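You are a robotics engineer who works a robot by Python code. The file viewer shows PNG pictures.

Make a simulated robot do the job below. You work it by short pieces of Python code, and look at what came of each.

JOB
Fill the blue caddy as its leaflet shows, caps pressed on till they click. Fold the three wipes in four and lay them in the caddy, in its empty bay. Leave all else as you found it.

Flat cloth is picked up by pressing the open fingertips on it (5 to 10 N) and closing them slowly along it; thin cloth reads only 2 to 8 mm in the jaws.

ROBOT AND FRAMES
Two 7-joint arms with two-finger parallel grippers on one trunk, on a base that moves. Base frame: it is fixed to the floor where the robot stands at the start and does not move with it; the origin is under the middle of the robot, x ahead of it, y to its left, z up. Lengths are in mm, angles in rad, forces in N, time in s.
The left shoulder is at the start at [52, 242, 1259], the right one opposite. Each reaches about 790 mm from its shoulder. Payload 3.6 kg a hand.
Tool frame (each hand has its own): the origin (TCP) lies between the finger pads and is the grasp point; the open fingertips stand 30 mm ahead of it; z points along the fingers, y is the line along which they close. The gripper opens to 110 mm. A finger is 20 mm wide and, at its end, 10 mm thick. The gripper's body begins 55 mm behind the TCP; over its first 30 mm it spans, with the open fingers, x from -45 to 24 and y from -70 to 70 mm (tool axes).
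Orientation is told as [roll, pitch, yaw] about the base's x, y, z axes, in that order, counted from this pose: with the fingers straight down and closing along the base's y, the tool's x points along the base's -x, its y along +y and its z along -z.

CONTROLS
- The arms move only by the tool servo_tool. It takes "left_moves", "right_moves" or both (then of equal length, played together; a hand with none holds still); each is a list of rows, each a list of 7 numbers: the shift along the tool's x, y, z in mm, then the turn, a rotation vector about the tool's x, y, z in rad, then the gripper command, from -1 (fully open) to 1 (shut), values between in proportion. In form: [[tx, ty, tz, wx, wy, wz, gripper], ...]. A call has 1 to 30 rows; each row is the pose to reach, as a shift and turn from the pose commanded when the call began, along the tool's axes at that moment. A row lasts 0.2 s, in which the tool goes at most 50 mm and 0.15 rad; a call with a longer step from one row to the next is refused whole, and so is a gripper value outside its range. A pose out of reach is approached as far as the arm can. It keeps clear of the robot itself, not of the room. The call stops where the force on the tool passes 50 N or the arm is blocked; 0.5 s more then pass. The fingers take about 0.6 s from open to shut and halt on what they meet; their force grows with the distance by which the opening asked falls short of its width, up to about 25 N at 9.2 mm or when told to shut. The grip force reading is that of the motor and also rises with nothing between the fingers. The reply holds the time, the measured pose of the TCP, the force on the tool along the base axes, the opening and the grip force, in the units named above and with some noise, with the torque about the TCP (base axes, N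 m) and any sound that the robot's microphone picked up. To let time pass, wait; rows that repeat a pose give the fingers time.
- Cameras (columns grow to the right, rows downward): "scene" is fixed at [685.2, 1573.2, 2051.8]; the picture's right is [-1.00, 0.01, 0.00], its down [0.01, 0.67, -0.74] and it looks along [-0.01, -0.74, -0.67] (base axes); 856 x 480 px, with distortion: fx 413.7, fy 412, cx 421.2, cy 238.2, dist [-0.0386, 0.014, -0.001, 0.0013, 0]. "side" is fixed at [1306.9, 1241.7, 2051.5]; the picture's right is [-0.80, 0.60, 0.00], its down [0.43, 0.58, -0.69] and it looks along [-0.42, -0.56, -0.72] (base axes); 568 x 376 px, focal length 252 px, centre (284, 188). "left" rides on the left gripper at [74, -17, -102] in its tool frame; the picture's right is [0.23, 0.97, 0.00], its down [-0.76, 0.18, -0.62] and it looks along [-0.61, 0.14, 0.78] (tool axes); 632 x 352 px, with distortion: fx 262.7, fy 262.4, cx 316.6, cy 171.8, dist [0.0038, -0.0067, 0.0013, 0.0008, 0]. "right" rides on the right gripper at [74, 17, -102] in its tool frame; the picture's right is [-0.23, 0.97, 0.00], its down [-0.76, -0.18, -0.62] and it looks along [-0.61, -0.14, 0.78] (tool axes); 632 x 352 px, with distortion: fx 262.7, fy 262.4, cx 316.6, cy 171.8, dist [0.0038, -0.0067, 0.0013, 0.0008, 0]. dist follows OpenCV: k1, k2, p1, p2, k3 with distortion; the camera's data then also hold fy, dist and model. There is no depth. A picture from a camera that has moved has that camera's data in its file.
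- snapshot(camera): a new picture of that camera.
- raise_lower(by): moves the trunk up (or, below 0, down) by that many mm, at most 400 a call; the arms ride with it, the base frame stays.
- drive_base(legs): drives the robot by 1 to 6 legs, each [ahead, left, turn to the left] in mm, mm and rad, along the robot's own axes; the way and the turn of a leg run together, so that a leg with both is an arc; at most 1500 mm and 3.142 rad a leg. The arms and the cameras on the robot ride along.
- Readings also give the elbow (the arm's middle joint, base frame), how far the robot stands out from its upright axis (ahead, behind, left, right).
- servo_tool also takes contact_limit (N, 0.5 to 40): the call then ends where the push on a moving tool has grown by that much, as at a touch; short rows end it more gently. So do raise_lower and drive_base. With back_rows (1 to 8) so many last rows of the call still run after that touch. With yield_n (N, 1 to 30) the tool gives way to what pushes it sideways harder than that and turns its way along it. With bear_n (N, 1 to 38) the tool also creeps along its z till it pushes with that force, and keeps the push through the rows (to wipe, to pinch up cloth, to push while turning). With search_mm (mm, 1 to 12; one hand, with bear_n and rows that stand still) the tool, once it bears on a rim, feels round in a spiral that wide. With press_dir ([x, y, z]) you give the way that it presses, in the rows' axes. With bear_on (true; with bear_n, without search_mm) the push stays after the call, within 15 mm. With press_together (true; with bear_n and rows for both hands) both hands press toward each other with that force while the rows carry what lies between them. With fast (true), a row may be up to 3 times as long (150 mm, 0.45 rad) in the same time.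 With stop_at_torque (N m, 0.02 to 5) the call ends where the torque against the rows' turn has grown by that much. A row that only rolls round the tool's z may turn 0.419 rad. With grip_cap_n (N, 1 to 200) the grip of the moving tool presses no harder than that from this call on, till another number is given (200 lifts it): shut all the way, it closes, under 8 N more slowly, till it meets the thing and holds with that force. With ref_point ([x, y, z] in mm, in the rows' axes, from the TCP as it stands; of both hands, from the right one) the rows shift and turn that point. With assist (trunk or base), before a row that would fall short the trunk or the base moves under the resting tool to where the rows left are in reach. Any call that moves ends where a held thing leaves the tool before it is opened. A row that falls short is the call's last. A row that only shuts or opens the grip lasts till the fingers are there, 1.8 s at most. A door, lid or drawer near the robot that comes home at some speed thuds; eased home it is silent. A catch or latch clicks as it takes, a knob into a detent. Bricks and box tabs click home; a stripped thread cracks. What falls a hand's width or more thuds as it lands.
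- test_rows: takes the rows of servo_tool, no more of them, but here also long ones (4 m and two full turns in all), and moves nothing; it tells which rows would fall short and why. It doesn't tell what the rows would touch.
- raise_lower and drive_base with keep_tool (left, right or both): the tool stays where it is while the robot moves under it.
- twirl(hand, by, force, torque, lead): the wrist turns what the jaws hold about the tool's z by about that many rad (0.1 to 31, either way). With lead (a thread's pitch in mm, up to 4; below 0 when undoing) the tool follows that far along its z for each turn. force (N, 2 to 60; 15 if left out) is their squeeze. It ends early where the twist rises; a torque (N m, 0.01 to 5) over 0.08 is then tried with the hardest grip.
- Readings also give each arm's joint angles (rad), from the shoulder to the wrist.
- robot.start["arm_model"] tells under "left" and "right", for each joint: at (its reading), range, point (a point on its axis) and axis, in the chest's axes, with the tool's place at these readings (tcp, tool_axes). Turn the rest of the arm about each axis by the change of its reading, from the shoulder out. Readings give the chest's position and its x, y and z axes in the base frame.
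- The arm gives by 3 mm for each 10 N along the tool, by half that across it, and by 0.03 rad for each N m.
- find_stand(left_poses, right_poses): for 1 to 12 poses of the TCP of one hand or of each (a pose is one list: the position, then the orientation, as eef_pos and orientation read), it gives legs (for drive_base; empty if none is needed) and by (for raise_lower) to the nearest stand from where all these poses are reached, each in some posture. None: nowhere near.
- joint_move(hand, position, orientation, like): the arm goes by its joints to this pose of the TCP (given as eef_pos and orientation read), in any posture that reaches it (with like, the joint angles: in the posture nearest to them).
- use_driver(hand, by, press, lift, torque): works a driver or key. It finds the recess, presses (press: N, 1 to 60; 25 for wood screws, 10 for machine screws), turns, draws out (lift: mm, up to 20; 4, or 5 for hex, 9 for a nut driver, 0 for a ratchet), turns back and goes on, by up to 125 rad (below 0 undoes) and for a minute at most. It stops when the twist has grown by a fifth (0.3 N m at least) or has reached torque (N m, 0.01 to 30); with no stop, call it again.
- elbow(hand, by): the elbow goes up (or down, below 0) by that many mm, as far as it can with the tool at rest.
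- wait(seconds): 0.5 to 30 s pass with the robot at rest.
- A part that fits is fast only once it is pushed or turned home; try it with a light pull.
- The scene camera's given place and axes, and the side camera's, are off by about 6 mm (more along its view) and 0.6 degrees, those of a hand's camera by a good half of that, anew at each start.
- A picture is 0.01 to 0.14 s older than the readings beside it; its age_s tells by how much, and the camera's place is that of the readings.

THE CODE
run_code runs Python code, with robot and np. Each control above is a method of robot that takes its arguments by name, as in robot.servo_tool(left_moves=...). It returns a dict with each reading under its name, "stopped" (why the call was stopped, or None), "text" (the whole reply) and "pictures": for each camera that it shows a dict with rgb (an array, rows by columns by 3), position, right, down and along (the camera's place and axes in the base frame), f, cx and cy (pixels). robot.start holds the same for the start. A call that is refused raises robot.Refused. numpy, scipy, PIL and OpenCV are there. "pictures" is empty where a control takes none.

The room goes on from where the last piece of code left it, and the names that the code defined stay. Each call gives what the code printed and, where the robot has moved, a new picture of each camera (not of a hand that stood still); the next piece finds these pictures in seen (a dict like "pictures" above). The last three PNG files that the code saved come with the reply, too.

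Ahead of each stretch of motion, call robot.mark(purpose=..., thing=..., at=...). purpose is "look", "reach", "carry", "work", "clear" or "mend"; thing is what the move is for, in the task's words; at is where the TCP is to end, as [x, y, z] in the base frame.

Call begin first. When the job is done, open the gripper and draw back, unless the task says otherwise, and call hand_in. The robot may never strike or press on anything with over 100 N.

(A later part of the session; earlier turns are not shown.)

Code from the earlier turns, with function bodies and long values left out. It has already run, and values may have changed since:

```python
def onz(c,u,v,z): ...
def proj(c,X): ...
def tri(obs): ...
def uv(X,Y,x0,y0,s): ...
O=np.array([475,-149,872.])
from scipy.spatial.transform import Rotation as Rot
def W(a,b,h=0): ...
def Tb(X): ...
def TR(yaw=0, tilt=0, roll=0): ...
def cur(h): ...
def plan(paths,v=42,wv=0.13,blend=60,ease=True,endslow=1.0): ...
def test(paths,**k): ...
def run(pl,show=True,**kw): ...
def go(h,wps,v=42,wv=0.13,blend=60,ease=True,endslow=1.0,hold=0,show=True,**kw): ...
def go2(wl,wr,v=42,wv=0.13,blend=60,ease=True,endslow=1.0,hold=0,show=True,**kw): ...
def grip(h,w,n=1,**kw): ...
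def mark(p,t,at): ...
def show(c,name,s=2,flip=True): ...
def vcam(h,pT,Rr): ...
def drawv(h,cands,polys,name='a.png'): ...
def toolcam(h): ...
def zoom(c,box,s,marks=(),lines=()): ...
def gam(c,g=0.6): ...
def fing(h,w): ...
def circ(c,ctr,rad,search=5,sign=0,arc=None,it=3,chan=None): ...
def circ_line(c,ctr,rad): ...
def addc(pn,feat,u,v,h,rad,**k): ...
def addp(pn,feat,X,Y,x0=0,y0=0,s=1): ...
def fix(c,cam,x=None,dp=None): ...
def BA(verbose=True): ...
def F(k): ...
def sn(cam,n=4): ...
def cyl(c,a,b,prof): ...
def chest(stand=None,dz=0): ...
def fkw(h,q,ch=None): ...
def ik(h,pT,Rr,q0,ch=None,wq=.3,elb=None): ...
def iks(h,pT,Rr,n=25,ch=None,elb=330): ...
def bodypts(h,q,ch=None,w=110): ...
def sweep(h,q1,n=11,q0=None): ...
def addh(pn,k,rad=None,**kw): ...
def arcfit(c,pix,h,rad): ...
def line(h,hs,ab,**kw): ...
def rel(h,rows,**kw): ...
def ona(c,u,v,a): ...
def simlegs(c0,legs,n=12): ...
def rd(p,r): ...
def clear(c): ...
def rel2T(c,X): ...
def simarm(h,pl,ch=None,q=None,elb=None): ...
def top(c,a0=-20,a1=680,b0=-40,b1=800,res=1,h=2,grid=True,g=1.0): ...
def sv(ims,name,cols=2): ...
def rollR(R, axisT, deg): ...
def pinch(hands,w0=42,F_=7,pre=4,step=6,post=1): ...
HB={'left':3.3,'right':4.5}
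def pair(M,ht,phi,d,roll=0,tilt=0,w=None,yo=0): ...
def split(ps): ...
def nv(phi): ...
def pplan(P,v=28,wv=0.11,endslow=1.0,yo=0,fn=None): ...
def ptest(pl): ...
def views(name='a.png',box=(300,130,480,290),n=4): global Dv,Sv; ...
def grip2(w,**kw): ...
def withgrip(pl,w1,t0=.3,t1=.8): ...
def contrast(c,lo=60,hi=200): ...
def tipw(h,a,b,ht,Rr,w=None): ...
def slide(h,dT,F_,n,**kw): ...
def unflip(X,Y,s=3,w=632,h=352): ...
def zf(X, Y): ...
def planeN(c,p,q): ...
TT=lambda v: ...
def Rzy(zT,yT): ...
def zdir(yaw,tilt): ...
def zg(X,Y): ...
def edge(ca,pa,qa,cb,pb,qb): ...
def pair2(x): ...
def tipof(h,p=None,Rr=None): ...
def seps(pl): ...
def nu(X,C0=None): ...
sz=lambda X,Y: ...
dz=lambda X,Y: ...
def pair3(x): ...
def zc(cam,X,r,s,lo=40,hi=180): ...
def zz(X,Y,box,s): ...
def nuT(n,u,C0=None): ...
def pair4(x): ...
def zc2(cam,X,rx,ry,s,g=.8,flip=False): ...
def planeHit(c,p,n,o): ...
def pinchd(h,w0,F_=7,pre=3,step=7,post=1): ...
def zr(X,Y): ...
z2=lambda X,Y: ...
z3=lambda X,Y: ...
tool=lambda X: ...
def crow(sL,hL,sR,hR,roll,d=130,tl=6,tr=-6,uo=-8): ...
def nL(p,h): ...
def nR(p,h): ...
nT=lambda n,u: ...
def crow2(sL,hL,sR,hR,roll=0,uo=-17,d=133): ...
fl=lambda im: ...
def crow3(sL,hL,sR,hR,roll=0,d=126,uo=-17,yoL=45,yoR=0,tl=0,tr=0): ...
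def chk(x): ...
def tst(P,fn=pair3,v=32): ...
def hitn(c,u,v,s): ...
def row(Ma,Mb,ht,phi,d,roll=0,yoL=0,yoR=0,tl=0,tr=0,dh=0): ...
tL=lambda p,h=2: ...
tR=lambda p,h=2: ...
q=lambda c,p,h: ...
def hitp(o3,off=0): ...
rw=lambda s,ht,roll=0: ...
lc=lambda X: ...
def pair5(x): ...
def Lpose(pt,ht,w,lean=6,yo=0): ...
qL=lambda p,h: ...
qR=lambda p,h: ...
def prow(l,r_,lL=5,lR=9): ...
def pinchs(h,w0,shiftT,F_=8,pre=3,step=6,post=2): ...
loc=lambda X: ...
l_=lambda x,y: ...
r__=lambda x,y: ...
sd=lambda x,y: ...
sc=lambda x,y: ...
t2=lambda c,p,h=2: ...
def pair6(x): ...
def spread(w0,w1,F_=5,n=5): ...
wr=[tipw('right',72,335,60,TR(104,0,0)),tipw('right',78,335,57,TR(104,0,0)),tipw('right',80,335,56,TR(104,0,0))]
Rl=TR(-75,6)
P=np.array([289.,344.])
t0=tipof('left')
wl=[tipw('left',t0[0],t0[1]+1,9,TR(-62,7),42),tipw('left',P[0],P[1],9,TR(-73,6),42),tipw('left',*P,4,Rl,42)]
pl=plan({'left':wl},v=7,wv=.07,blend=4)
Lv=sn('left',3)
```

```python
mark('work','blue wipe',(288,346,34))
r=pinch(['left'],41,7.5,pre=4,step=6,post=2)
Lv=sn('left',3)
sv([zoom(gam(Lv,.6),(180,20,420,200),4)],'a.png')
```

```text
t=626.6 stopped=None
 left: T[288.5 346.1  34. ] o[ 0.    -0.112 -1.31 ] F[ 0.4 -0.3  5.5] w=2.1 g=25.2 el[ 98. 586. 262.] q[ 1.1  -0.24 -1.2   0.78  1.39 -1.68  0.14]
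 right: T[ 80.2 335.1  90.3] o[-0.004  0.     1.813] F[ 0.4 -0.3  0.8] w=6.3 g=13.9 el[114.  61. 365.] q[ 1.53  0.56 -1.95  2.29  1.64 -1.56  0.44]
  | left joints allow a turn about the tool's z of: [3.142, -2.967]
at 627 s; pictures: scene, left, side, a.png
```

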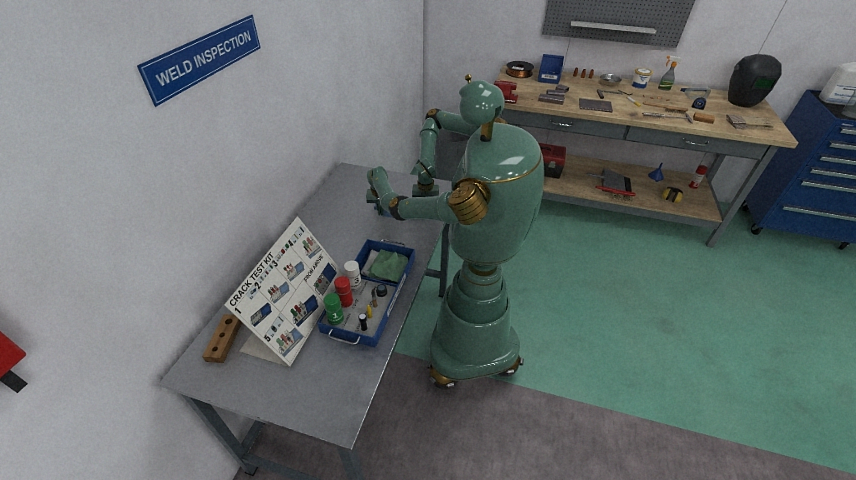

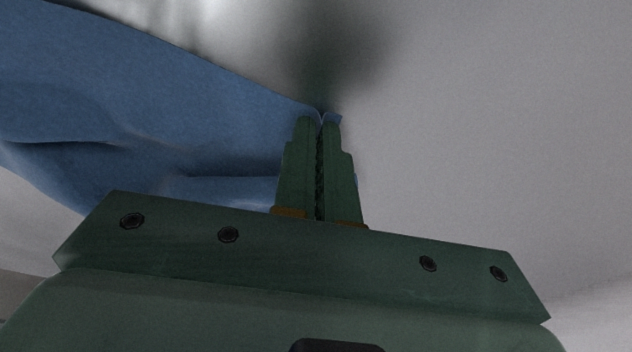

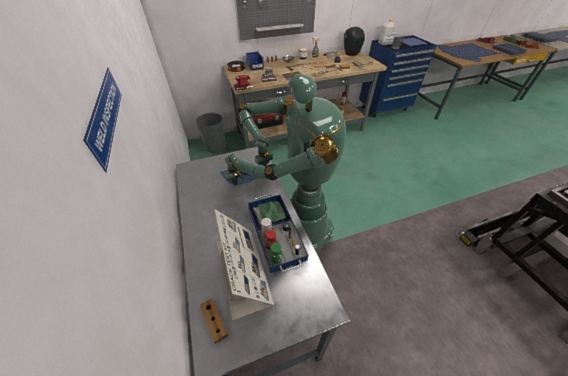

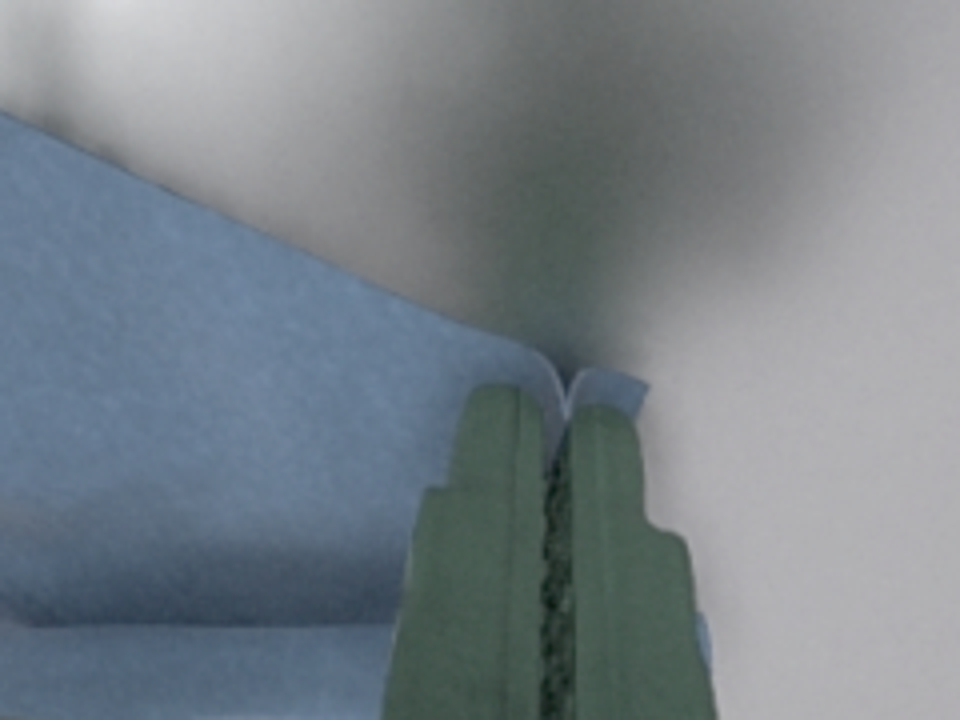

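```python
tL,tR=tipof('left'),tipof('right');dv=tL-tR;M0=(tL+tR)/2
ph0=np.degrees(np.arctan2(dv[0],dv[1]));d0=np.hypot(dv[0],dv[1])/2
print(tL,tR,ph0,d0,np.linalg.norm(dv))
r0=row(M0[0],M0[1],M0[2],ph0,d0,0,yoL=-75+90+ph0,yoR=104-90+ph0,tl=6,tr=0,dh=dv[2])
for k,h in enumerate(('left','right')):
    p=pair3(np.array(r0))[k];print(np.array(p[0])-Tb(cur(h)[0]),Rot.from_matrix(p[1]@cur(h)[1].T).magnitude())
for yr in (80,70,60):
    P=[r0,row(195,342,110,78,107,2,98,98,4,0,-15),row(250,335,230,48,107,10,90,88,2,0,0),row(340,315,305,20,107,20,85,yr+4),row(385,305,308,13,107,26,85,yr)]
    pl=pplan(P,v=30,wv=.11,fn=pair3);print(yr,seps(pl));ptest(pl)
```

```text
[289.32578245 342.8146509    0.88796339] [ 80.32870055 335.15813854  55.80024   ] 87.90193362556627 104.56864064458287 216.22617914403565
[ 0.05443978 -0.21019763  0.02362025] 0.007300415556769884
[0.11648383 0.0288347  0.00024   ] 0.004339126980630061
80 [216. 215. 215. 215. 214. 214. 214. 214. 214. 214. 214. 214. 214. 214.
 214. 214. 214. 214.]
18 rows: every row is in reach
70 [216. 215. 215. 215. 214. 214. 214. 214. 214. 214. 214. 214. 214. 214.
 214. 214. 214. 214.]
18 rows: every row is in reach
60 [216. 215. 215. 215. 214. 214. 214. 214. 214. 214. 214. 214. 214. 214.
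 214. 214. 214. 214.]
18 rows: every row is in reach
at 627 s; pictures: scene, side
```

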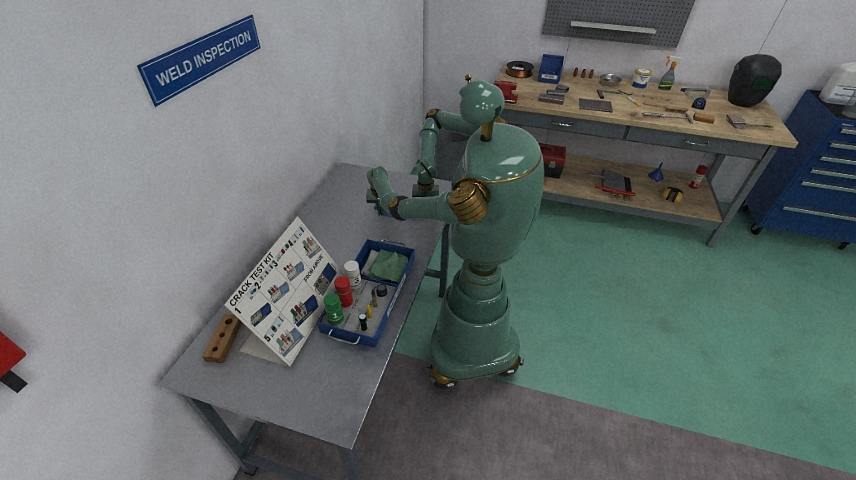

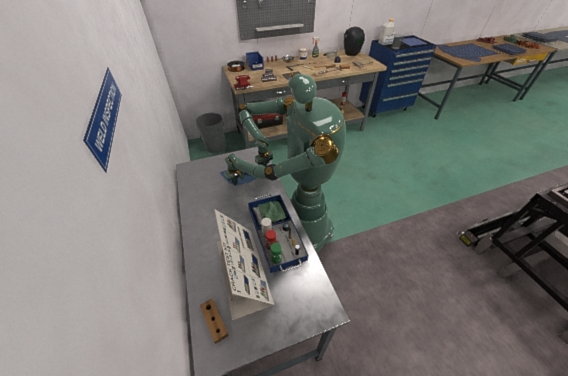

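```python
P=[r0,row(195,342,110,78,107,2,98,98,4,0,-15),row(250,335,230,48,107,10,90,88,2,0,0),row(340,315,305,20,107,20,86,82),row(385,305,308,13,107,26,86,78)]
pl=pplan(P,v=26,wv=.10,fn=pair3)
if ptest(pl):
    mark('carry','blue wipe',(375,307,338))
    r=run(pl)
views('a.png',box=(300,110,480,270))
Lv=sn('left',3);Rv=sn('right',3)
sv([gam(Lv,.7)['rgb'],gam(Rv,.7)['rgb']],'b.png')
```

```text
20 rows: every row is in reach
t=631.1 stopped=None
 left: T[396.3 410.6 335.8] o[ 0.036 -0.456 -0.308] F[1.1 0.5 0.3] w=2.1 g=24.8 el[153. 647. 406.] q[ 1.6  -0.04 -1.09  1.07  1.6  -2.    1.32]
 right: T[350.2 205.1 338.4] o[-0.098  0.44   2.683] F[ 1.4 -1.   0.3] w=1.9 g=3.7 el[ 82.  10. 456.] q[ 1.83  0.76 -1.5   1.7   1.92 -1.9  -1.18]
  | left joints allow a turn about the tool's z of: [4.189, -1.571]
  | right joints allow a turn about the tool's z of: [4.538, -1.92]
at 633 s; pictures: scene, right, left, side, a.png, b.png
```

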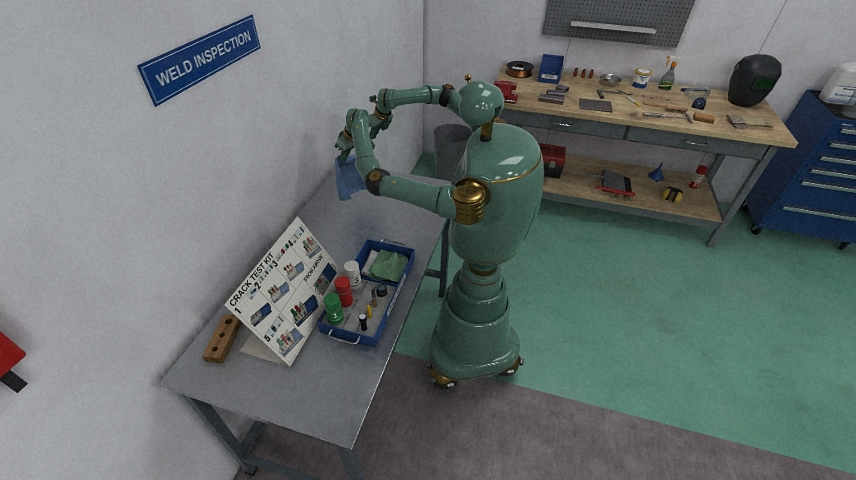

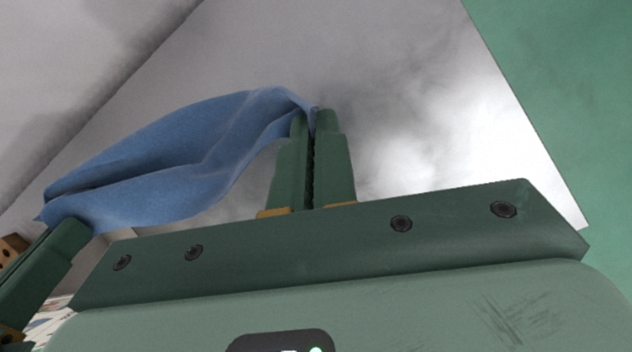

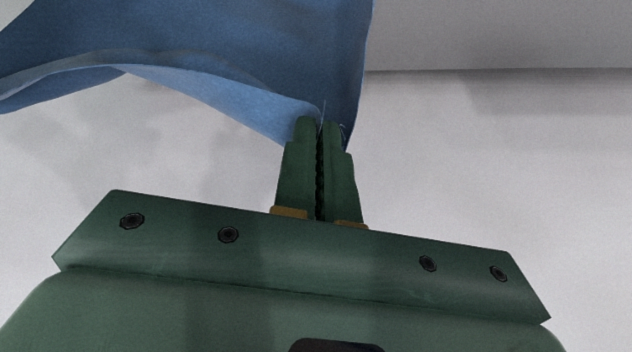

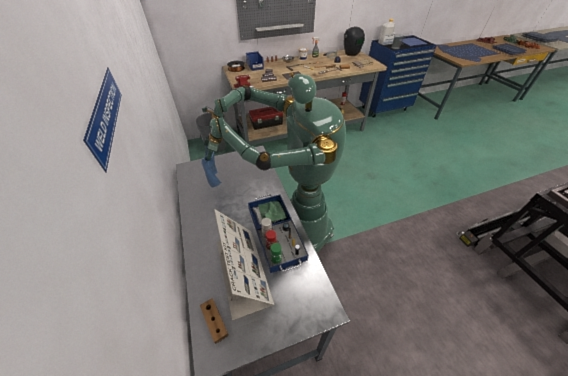

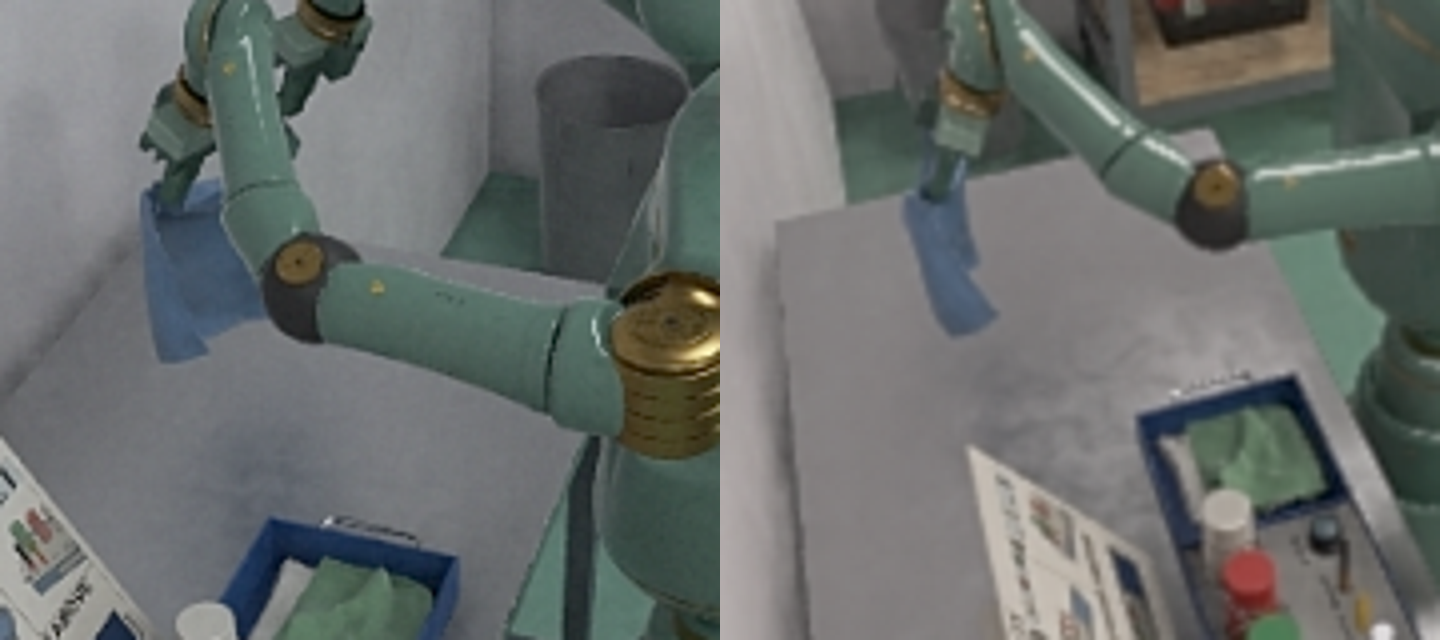

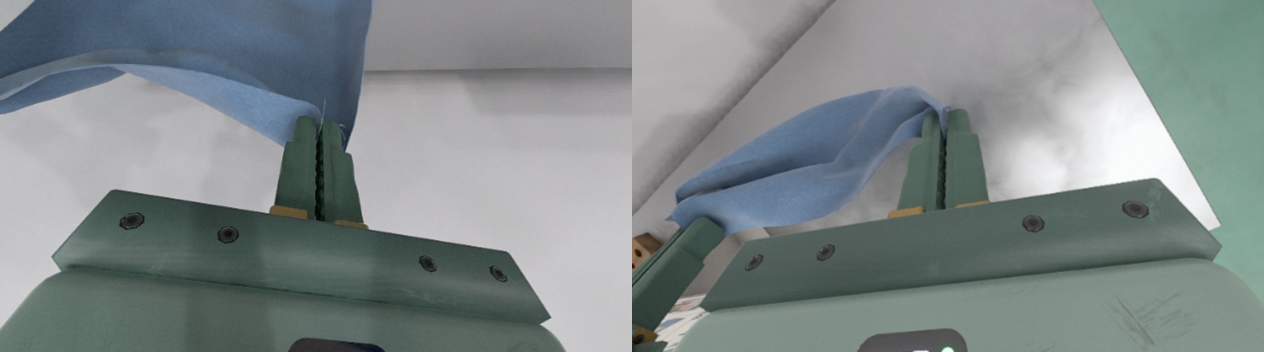

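```python
Lv=sn('left',4);Rv=sn('right',4)
sv([zoom(gam(Rv,.7),(0,50,380,280),5)],'a.png')
Sv=sn('scene',8);Dv=sn('side',8)
sv([zoom(gam(Sv,.7),(320,130,400,215),11),zoom(gam(Dv,.7),(185,130,245,195),14)],'b.png')
r=robot.snapshot(camera='right');print(r['text'][:900])
```

```text
taken
at 633 s; pictures: a.png, b.png
```

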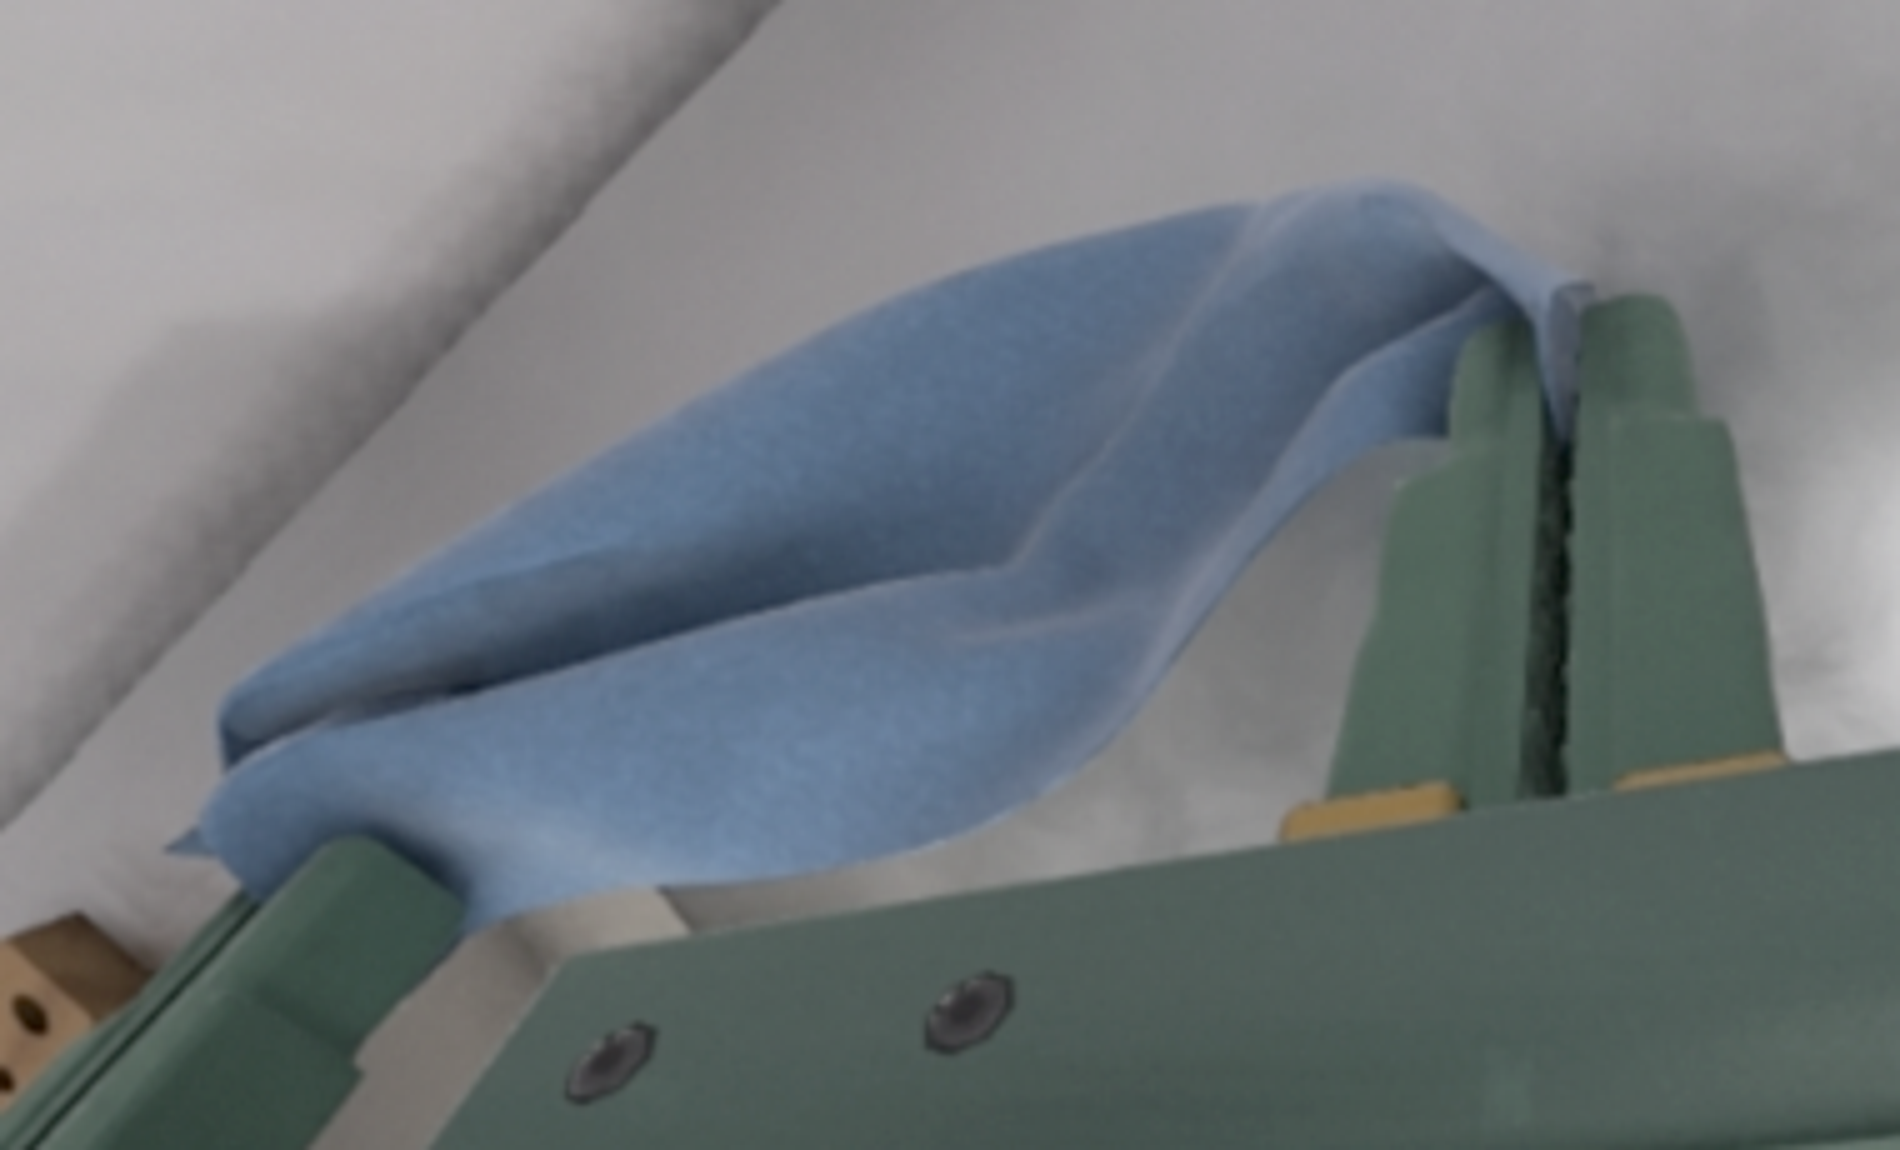

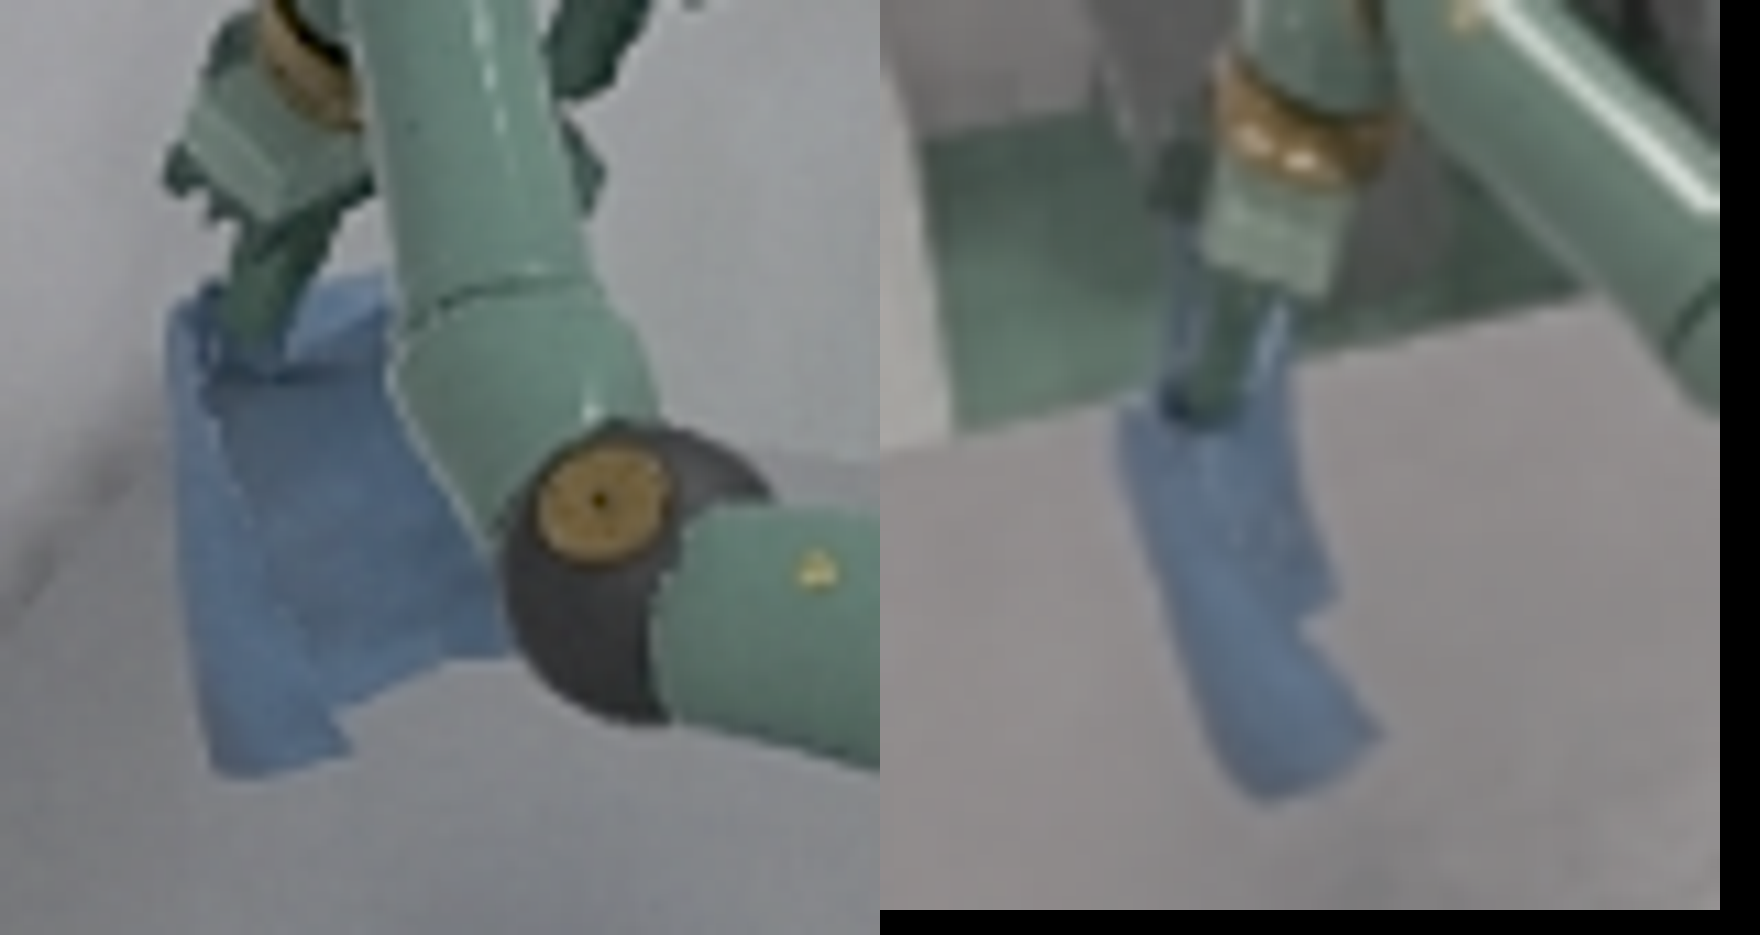

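```python
S_=lambda x,y:(Sv,*uv(x,y,320,130,11));D_=lambda x,y:(Dv,*uv(x-880,y,185,130,14))
X,e=tri([S_(352,752),D_(1386,735)]);print('corner',Tb(X).round(),e);hA=Tb(X)[2]
X,e=tri([S_(245,780),D_(1270,802)]);print('fold',Tb(X).round(),e)
for hh in (hA,):
    for p in ((352,752),(290,772),(235,780),(208,760),(335,712),(390,688),(440,662),(505,655)): print('S',p,Tb(onz(*S_(*p),O[2]+hh)).round())
    for p in ((1386,735),(1330,780),(1270,802),(1225,775),(1302,625),(1338,600)): print('D',p,Tb(onz(*D_(*p),O[2]+hh)).round())
print(tipof('left'),tipof('right'))
sv([zoom(gam(Lv,.7),(0,0,460,200),4)],'a.png')
```

```text
corner [379. 432. 138.] [0.12814708557967178, 0.12814708557919532]
fold [434. 422. 105.] [0.35580711407003995, 0.35580711407008714]
S (352, 752) [379. 432. 138.]
S (290, 772) [397. 451. 138.]
S (235, 780) [415. 462. 138.]
S (208, 760) [431. 453. 138.]
S (335, 712) [396. 410. 138.]
S (390, 688) [382. 389. 138.]
S (440, 662) [370. 367. 138.]
S (505, 655) [347. 355. 138.]
D (1386, 735) [379. 433. 138.]
D (1330, 780) [406. 452. 138.]
D (1270, 802) [432. 456. 138.]
D (1225, 775) [448. 433. 138.]
D (1302, 625) [402. 351. 138.]
D (1338, 600) [385. 340. 138.]
[409.17446097 407.60496883 305.58281825] [362.89065829 202.13458943 306.88768435]
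at 633 s; pictures: a.png
```

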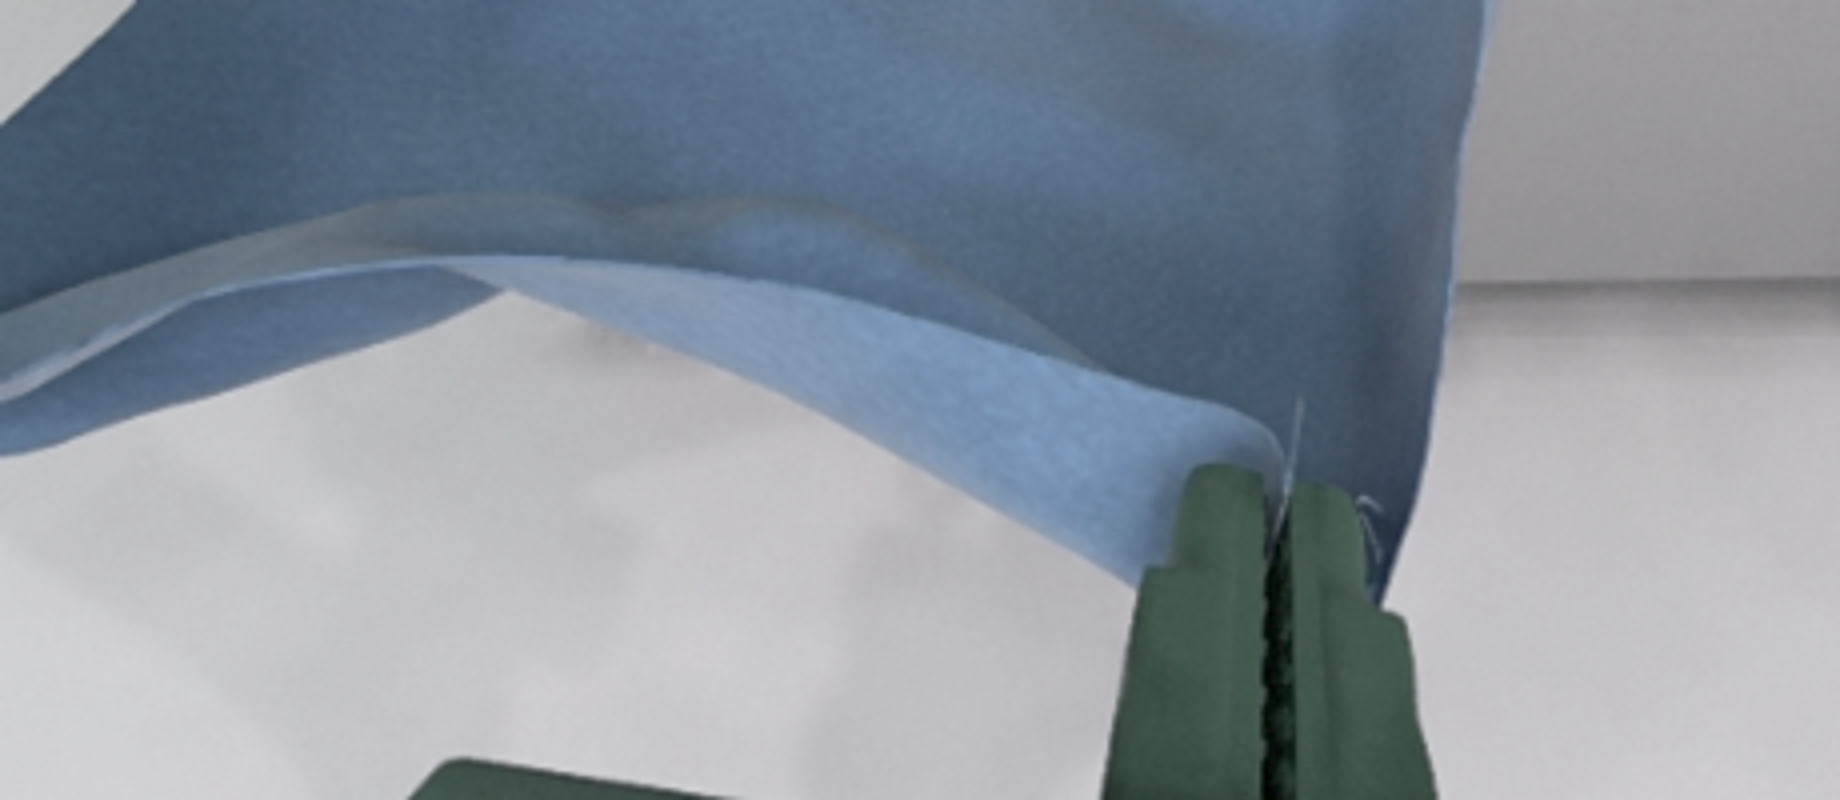

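```python
ims=[]
for nm,p in (('corner',(352,752)),('fold',(235,780)),('mid',(440,662))):
    for hh in (20,50,80,110,140,170):
        X=onz(*S_(*p),O[2]+hh);print(nm,hh,Tb(X).round(),'side',((proj(Dv,X)[0]-[185,130]+.5)*14+[880,0]).round(),'right',((proj(Rv,X)[0]-[0,50]+.5)*5).round(),'left',proj(Lv,X)[0].round())
for h in ('left','right'):
    X=W(*(tipof(h)+[0,0,HB[h]]));print(h,'scene',((proj(Sv,X)[0]-[320,130]+.5)*11).round(),'side',((proj(Dv,X)[0]-[185,130]+.5)*14+[880,0]).round())
    X=W(*(tipof(h)+[0,0,-270]));print(h,'-270 scene',((proj(Sv,X)[0]-[320,130]+.5)*11).round(),'side',((proj(Dv,X)[0]-[185,130]+.5)*14+[880,0]).round(),'right',((proj(Rv,X)[0]-[0,50]+.5)*5).round())
```

```text
corner 20 [456. 291.  20.] side [1219.  753.] right [1371.  230.] left [244. -39.]
corner 50 [436. 327.  50.] side [1259.  749.] right [1291.  347.] left [264. -47.]
corner 80 [417. 363.  80.] side [1300.  744.] right [1205.  472.] left [289. -56.]
corner 110 [397. 399. 110.] side [1344.  740.] right [1112.  608.] left [322. -68.]
corner 140 [378. 435. 140.] side [1390.  734.] right [1011.  756.] left [366. -84.]
corner 170 [358. 471. 170.] side [1439.  729.] right [901. 916.] left [ 430. -106.]
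fold 20 [496. 324.  20.] side [1142.  822.] right [1229.  190.] left [276.  -8.]
fold 50 [475. 359.  50.] side [1183.  817.] right [1148.  305.] left [297. -12.]
fold 80 [455. 395.  80.] side [1225.  812.] right [1062.  428.] left [323. -17.]
fold 110 [434. 430. 110.] side [1270.  807.] right [968. 562.] left [356. -23.]
fold 140 [414. 465. 140.] side [1317.  802.] right [866. 707.] left [399. -31.]
fold 170 [393. 500. 170.] side [1367.  796.] right [756. 865.] left [458. -42.]
mid 20 [446. 219.  20.] side [1219.  649.] right [1561.  119.] left [185. -45.]
mid 50 [426. 257.  50.] side [1257.  645.] right [1479.  240.] left [200. -53.]
mid 80 [407. 294.  80.] side [1298.  641.] right [1391.  370.] left [219. -62.]
mid 110 [388. 332. 110.] side [1340.  636.] right [1296.  512.] left [243. -75.]
mid 140 [369. 370. 140.] side [1385.  631.] right [1192.  665.] left [277. -93.]
mid 170 [349. 408. 170.] side [1432.  626.] right [1079.  833.] left [ 325. -117.]
left scene [255. 328.] side [1220.  403.]
left -270 scene [337. 905.] side [1353.  876.] right [1186.  541.]
right scene [579.  78.] side [1258.   92.]
right -270 scene [626. 642.] side [1377.  563.] right [1745.  306.]
at 633 s; pictures: none, as the robot has not moved
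```

```python
def state3(ph,roll,yoL,yoR):
    tL,tR=tipof('left'),tipof('right');dv=tL-tR;M0=(tL+tR)/2
    return row(M0[0],M0[1],M0[2],np.degrees(np.arctan2(dv[0],dv[1])),np.hypot(dv[0],dv[1])/2,roll,yoL,yoR,dh=dv[2])
r0=state3(13,26,86,78);print(np.round(r0,1))
P=[r0,row(388,310,262,13,111,25,88,78),row(366,305,228,13,111.5,23,90,78),row(318,294,195,13,111.5,19,90,78),row(245,293,140,13,111.5,12,90,78)]
pl=pplan(P,v=22,wv=.10,fn=pair3)
P2=P+[row(165,302,75,13,111.5,5,90,78),row(110,312,30,13,111.5,0,90,78),row(82,318,11,13,111.5,0,90,78)]
ptest(pplan(P2,v=30,wv=.10,fn=pair3))
if ptest(pl):
    mark('carry','blue wipe',(240,294,172))
    r=run(pl)
views('a.png',box=(300,130,480,290))
Lv=sn('left',3);Rv=sn('right',3)
sv([gam(Lv,.7)['rgb'],gam(Rv,.7)['rgb']],'b.png')
```

```text
[386.  304.9 306.2  12.7 105.3  26.    0.    0.   86.   78.   -1.3]
17 rows: every row is in reach
13 rows: every row is in reach
t=636.4 stopped=None
 left: T[263.6 402.9 172.6] o[ 0.004 -0.199 -0.226] F[ 0.9 -0.   0.2] w=2.1 g=25.0 el[139. 683. 311.] q[ 1.31  0.08 -1.31  1.52  1.73 -2.09  1.81]
 right: T[213.6 184.9 174. ] o[-0.044  0.201  2.703] F[ 1.  -0.4  0.9] w=1.9 g=2.9 el[ 22. -50. 387.] q[ 1.53  1.03 -1.6   2.14  1.78 -1.74 -1.04]
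  | left joints allow a turn about the tool's z of: [4.887, -1.222]
  | right joints allow a turn about the tool's z of: [4.014, -1.92]
at 637 s; pictures: scene, right, left, side, a.png, b.png
```

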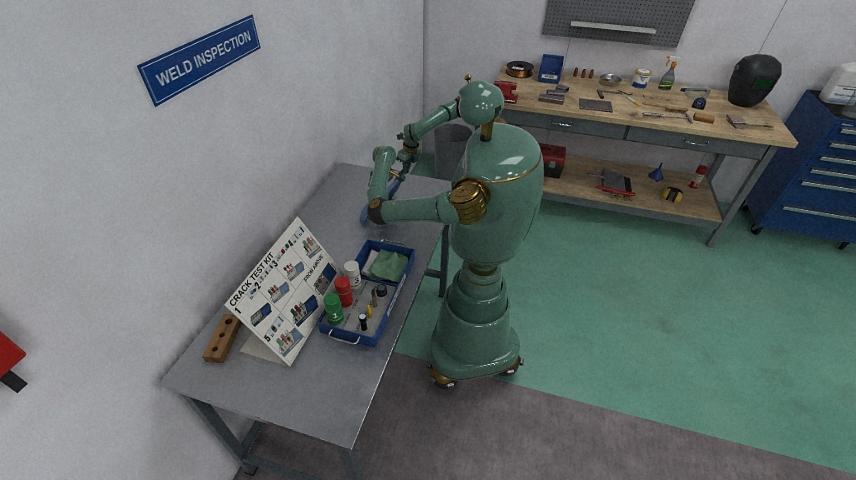

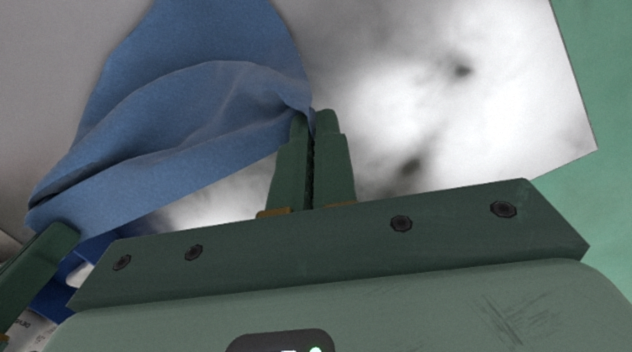

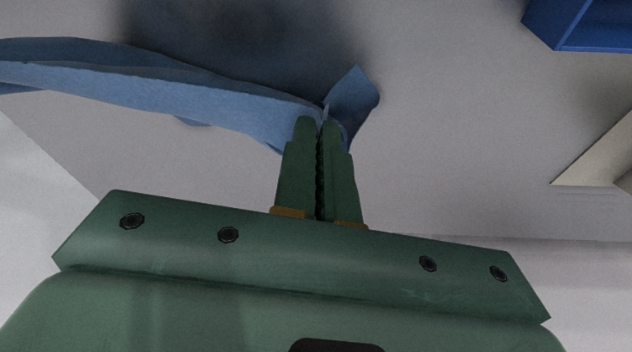

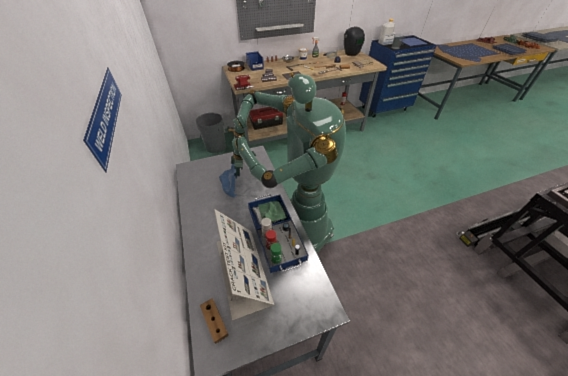

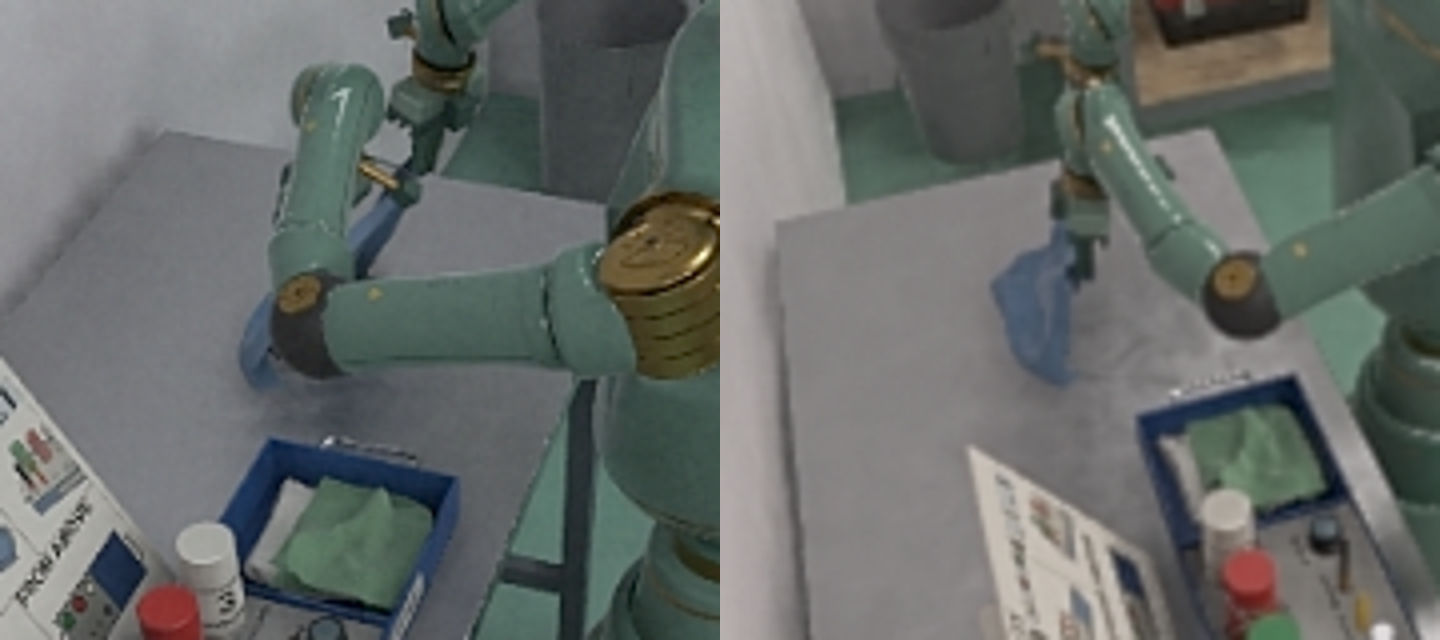

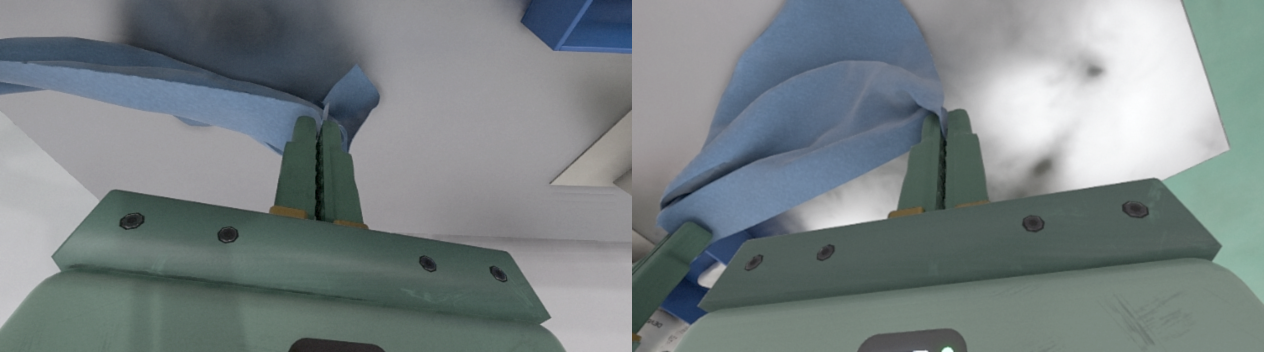

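```python
Lv=sn('left',6);Rv=sn('right',6)
sv([zoom(gam(Lv,.6),(250,40,400,190),6),zoom(gam(Rv,.6),(0,130,150,280),6)],'a.png')
sv([zoom(gam(Rv,.6),(0,0,360,260),5)],'b.png')
Sv=sn('scene',8);Dv=sn('side',8)
sv([zoom(gam(Sv,.7),(345,160,425,240),11),zoom(gam(Dv,.7),(205,150,265,210),14)],'c.png')
```

```text
at 637 s; pictures: a.png, b.png, c.png
```

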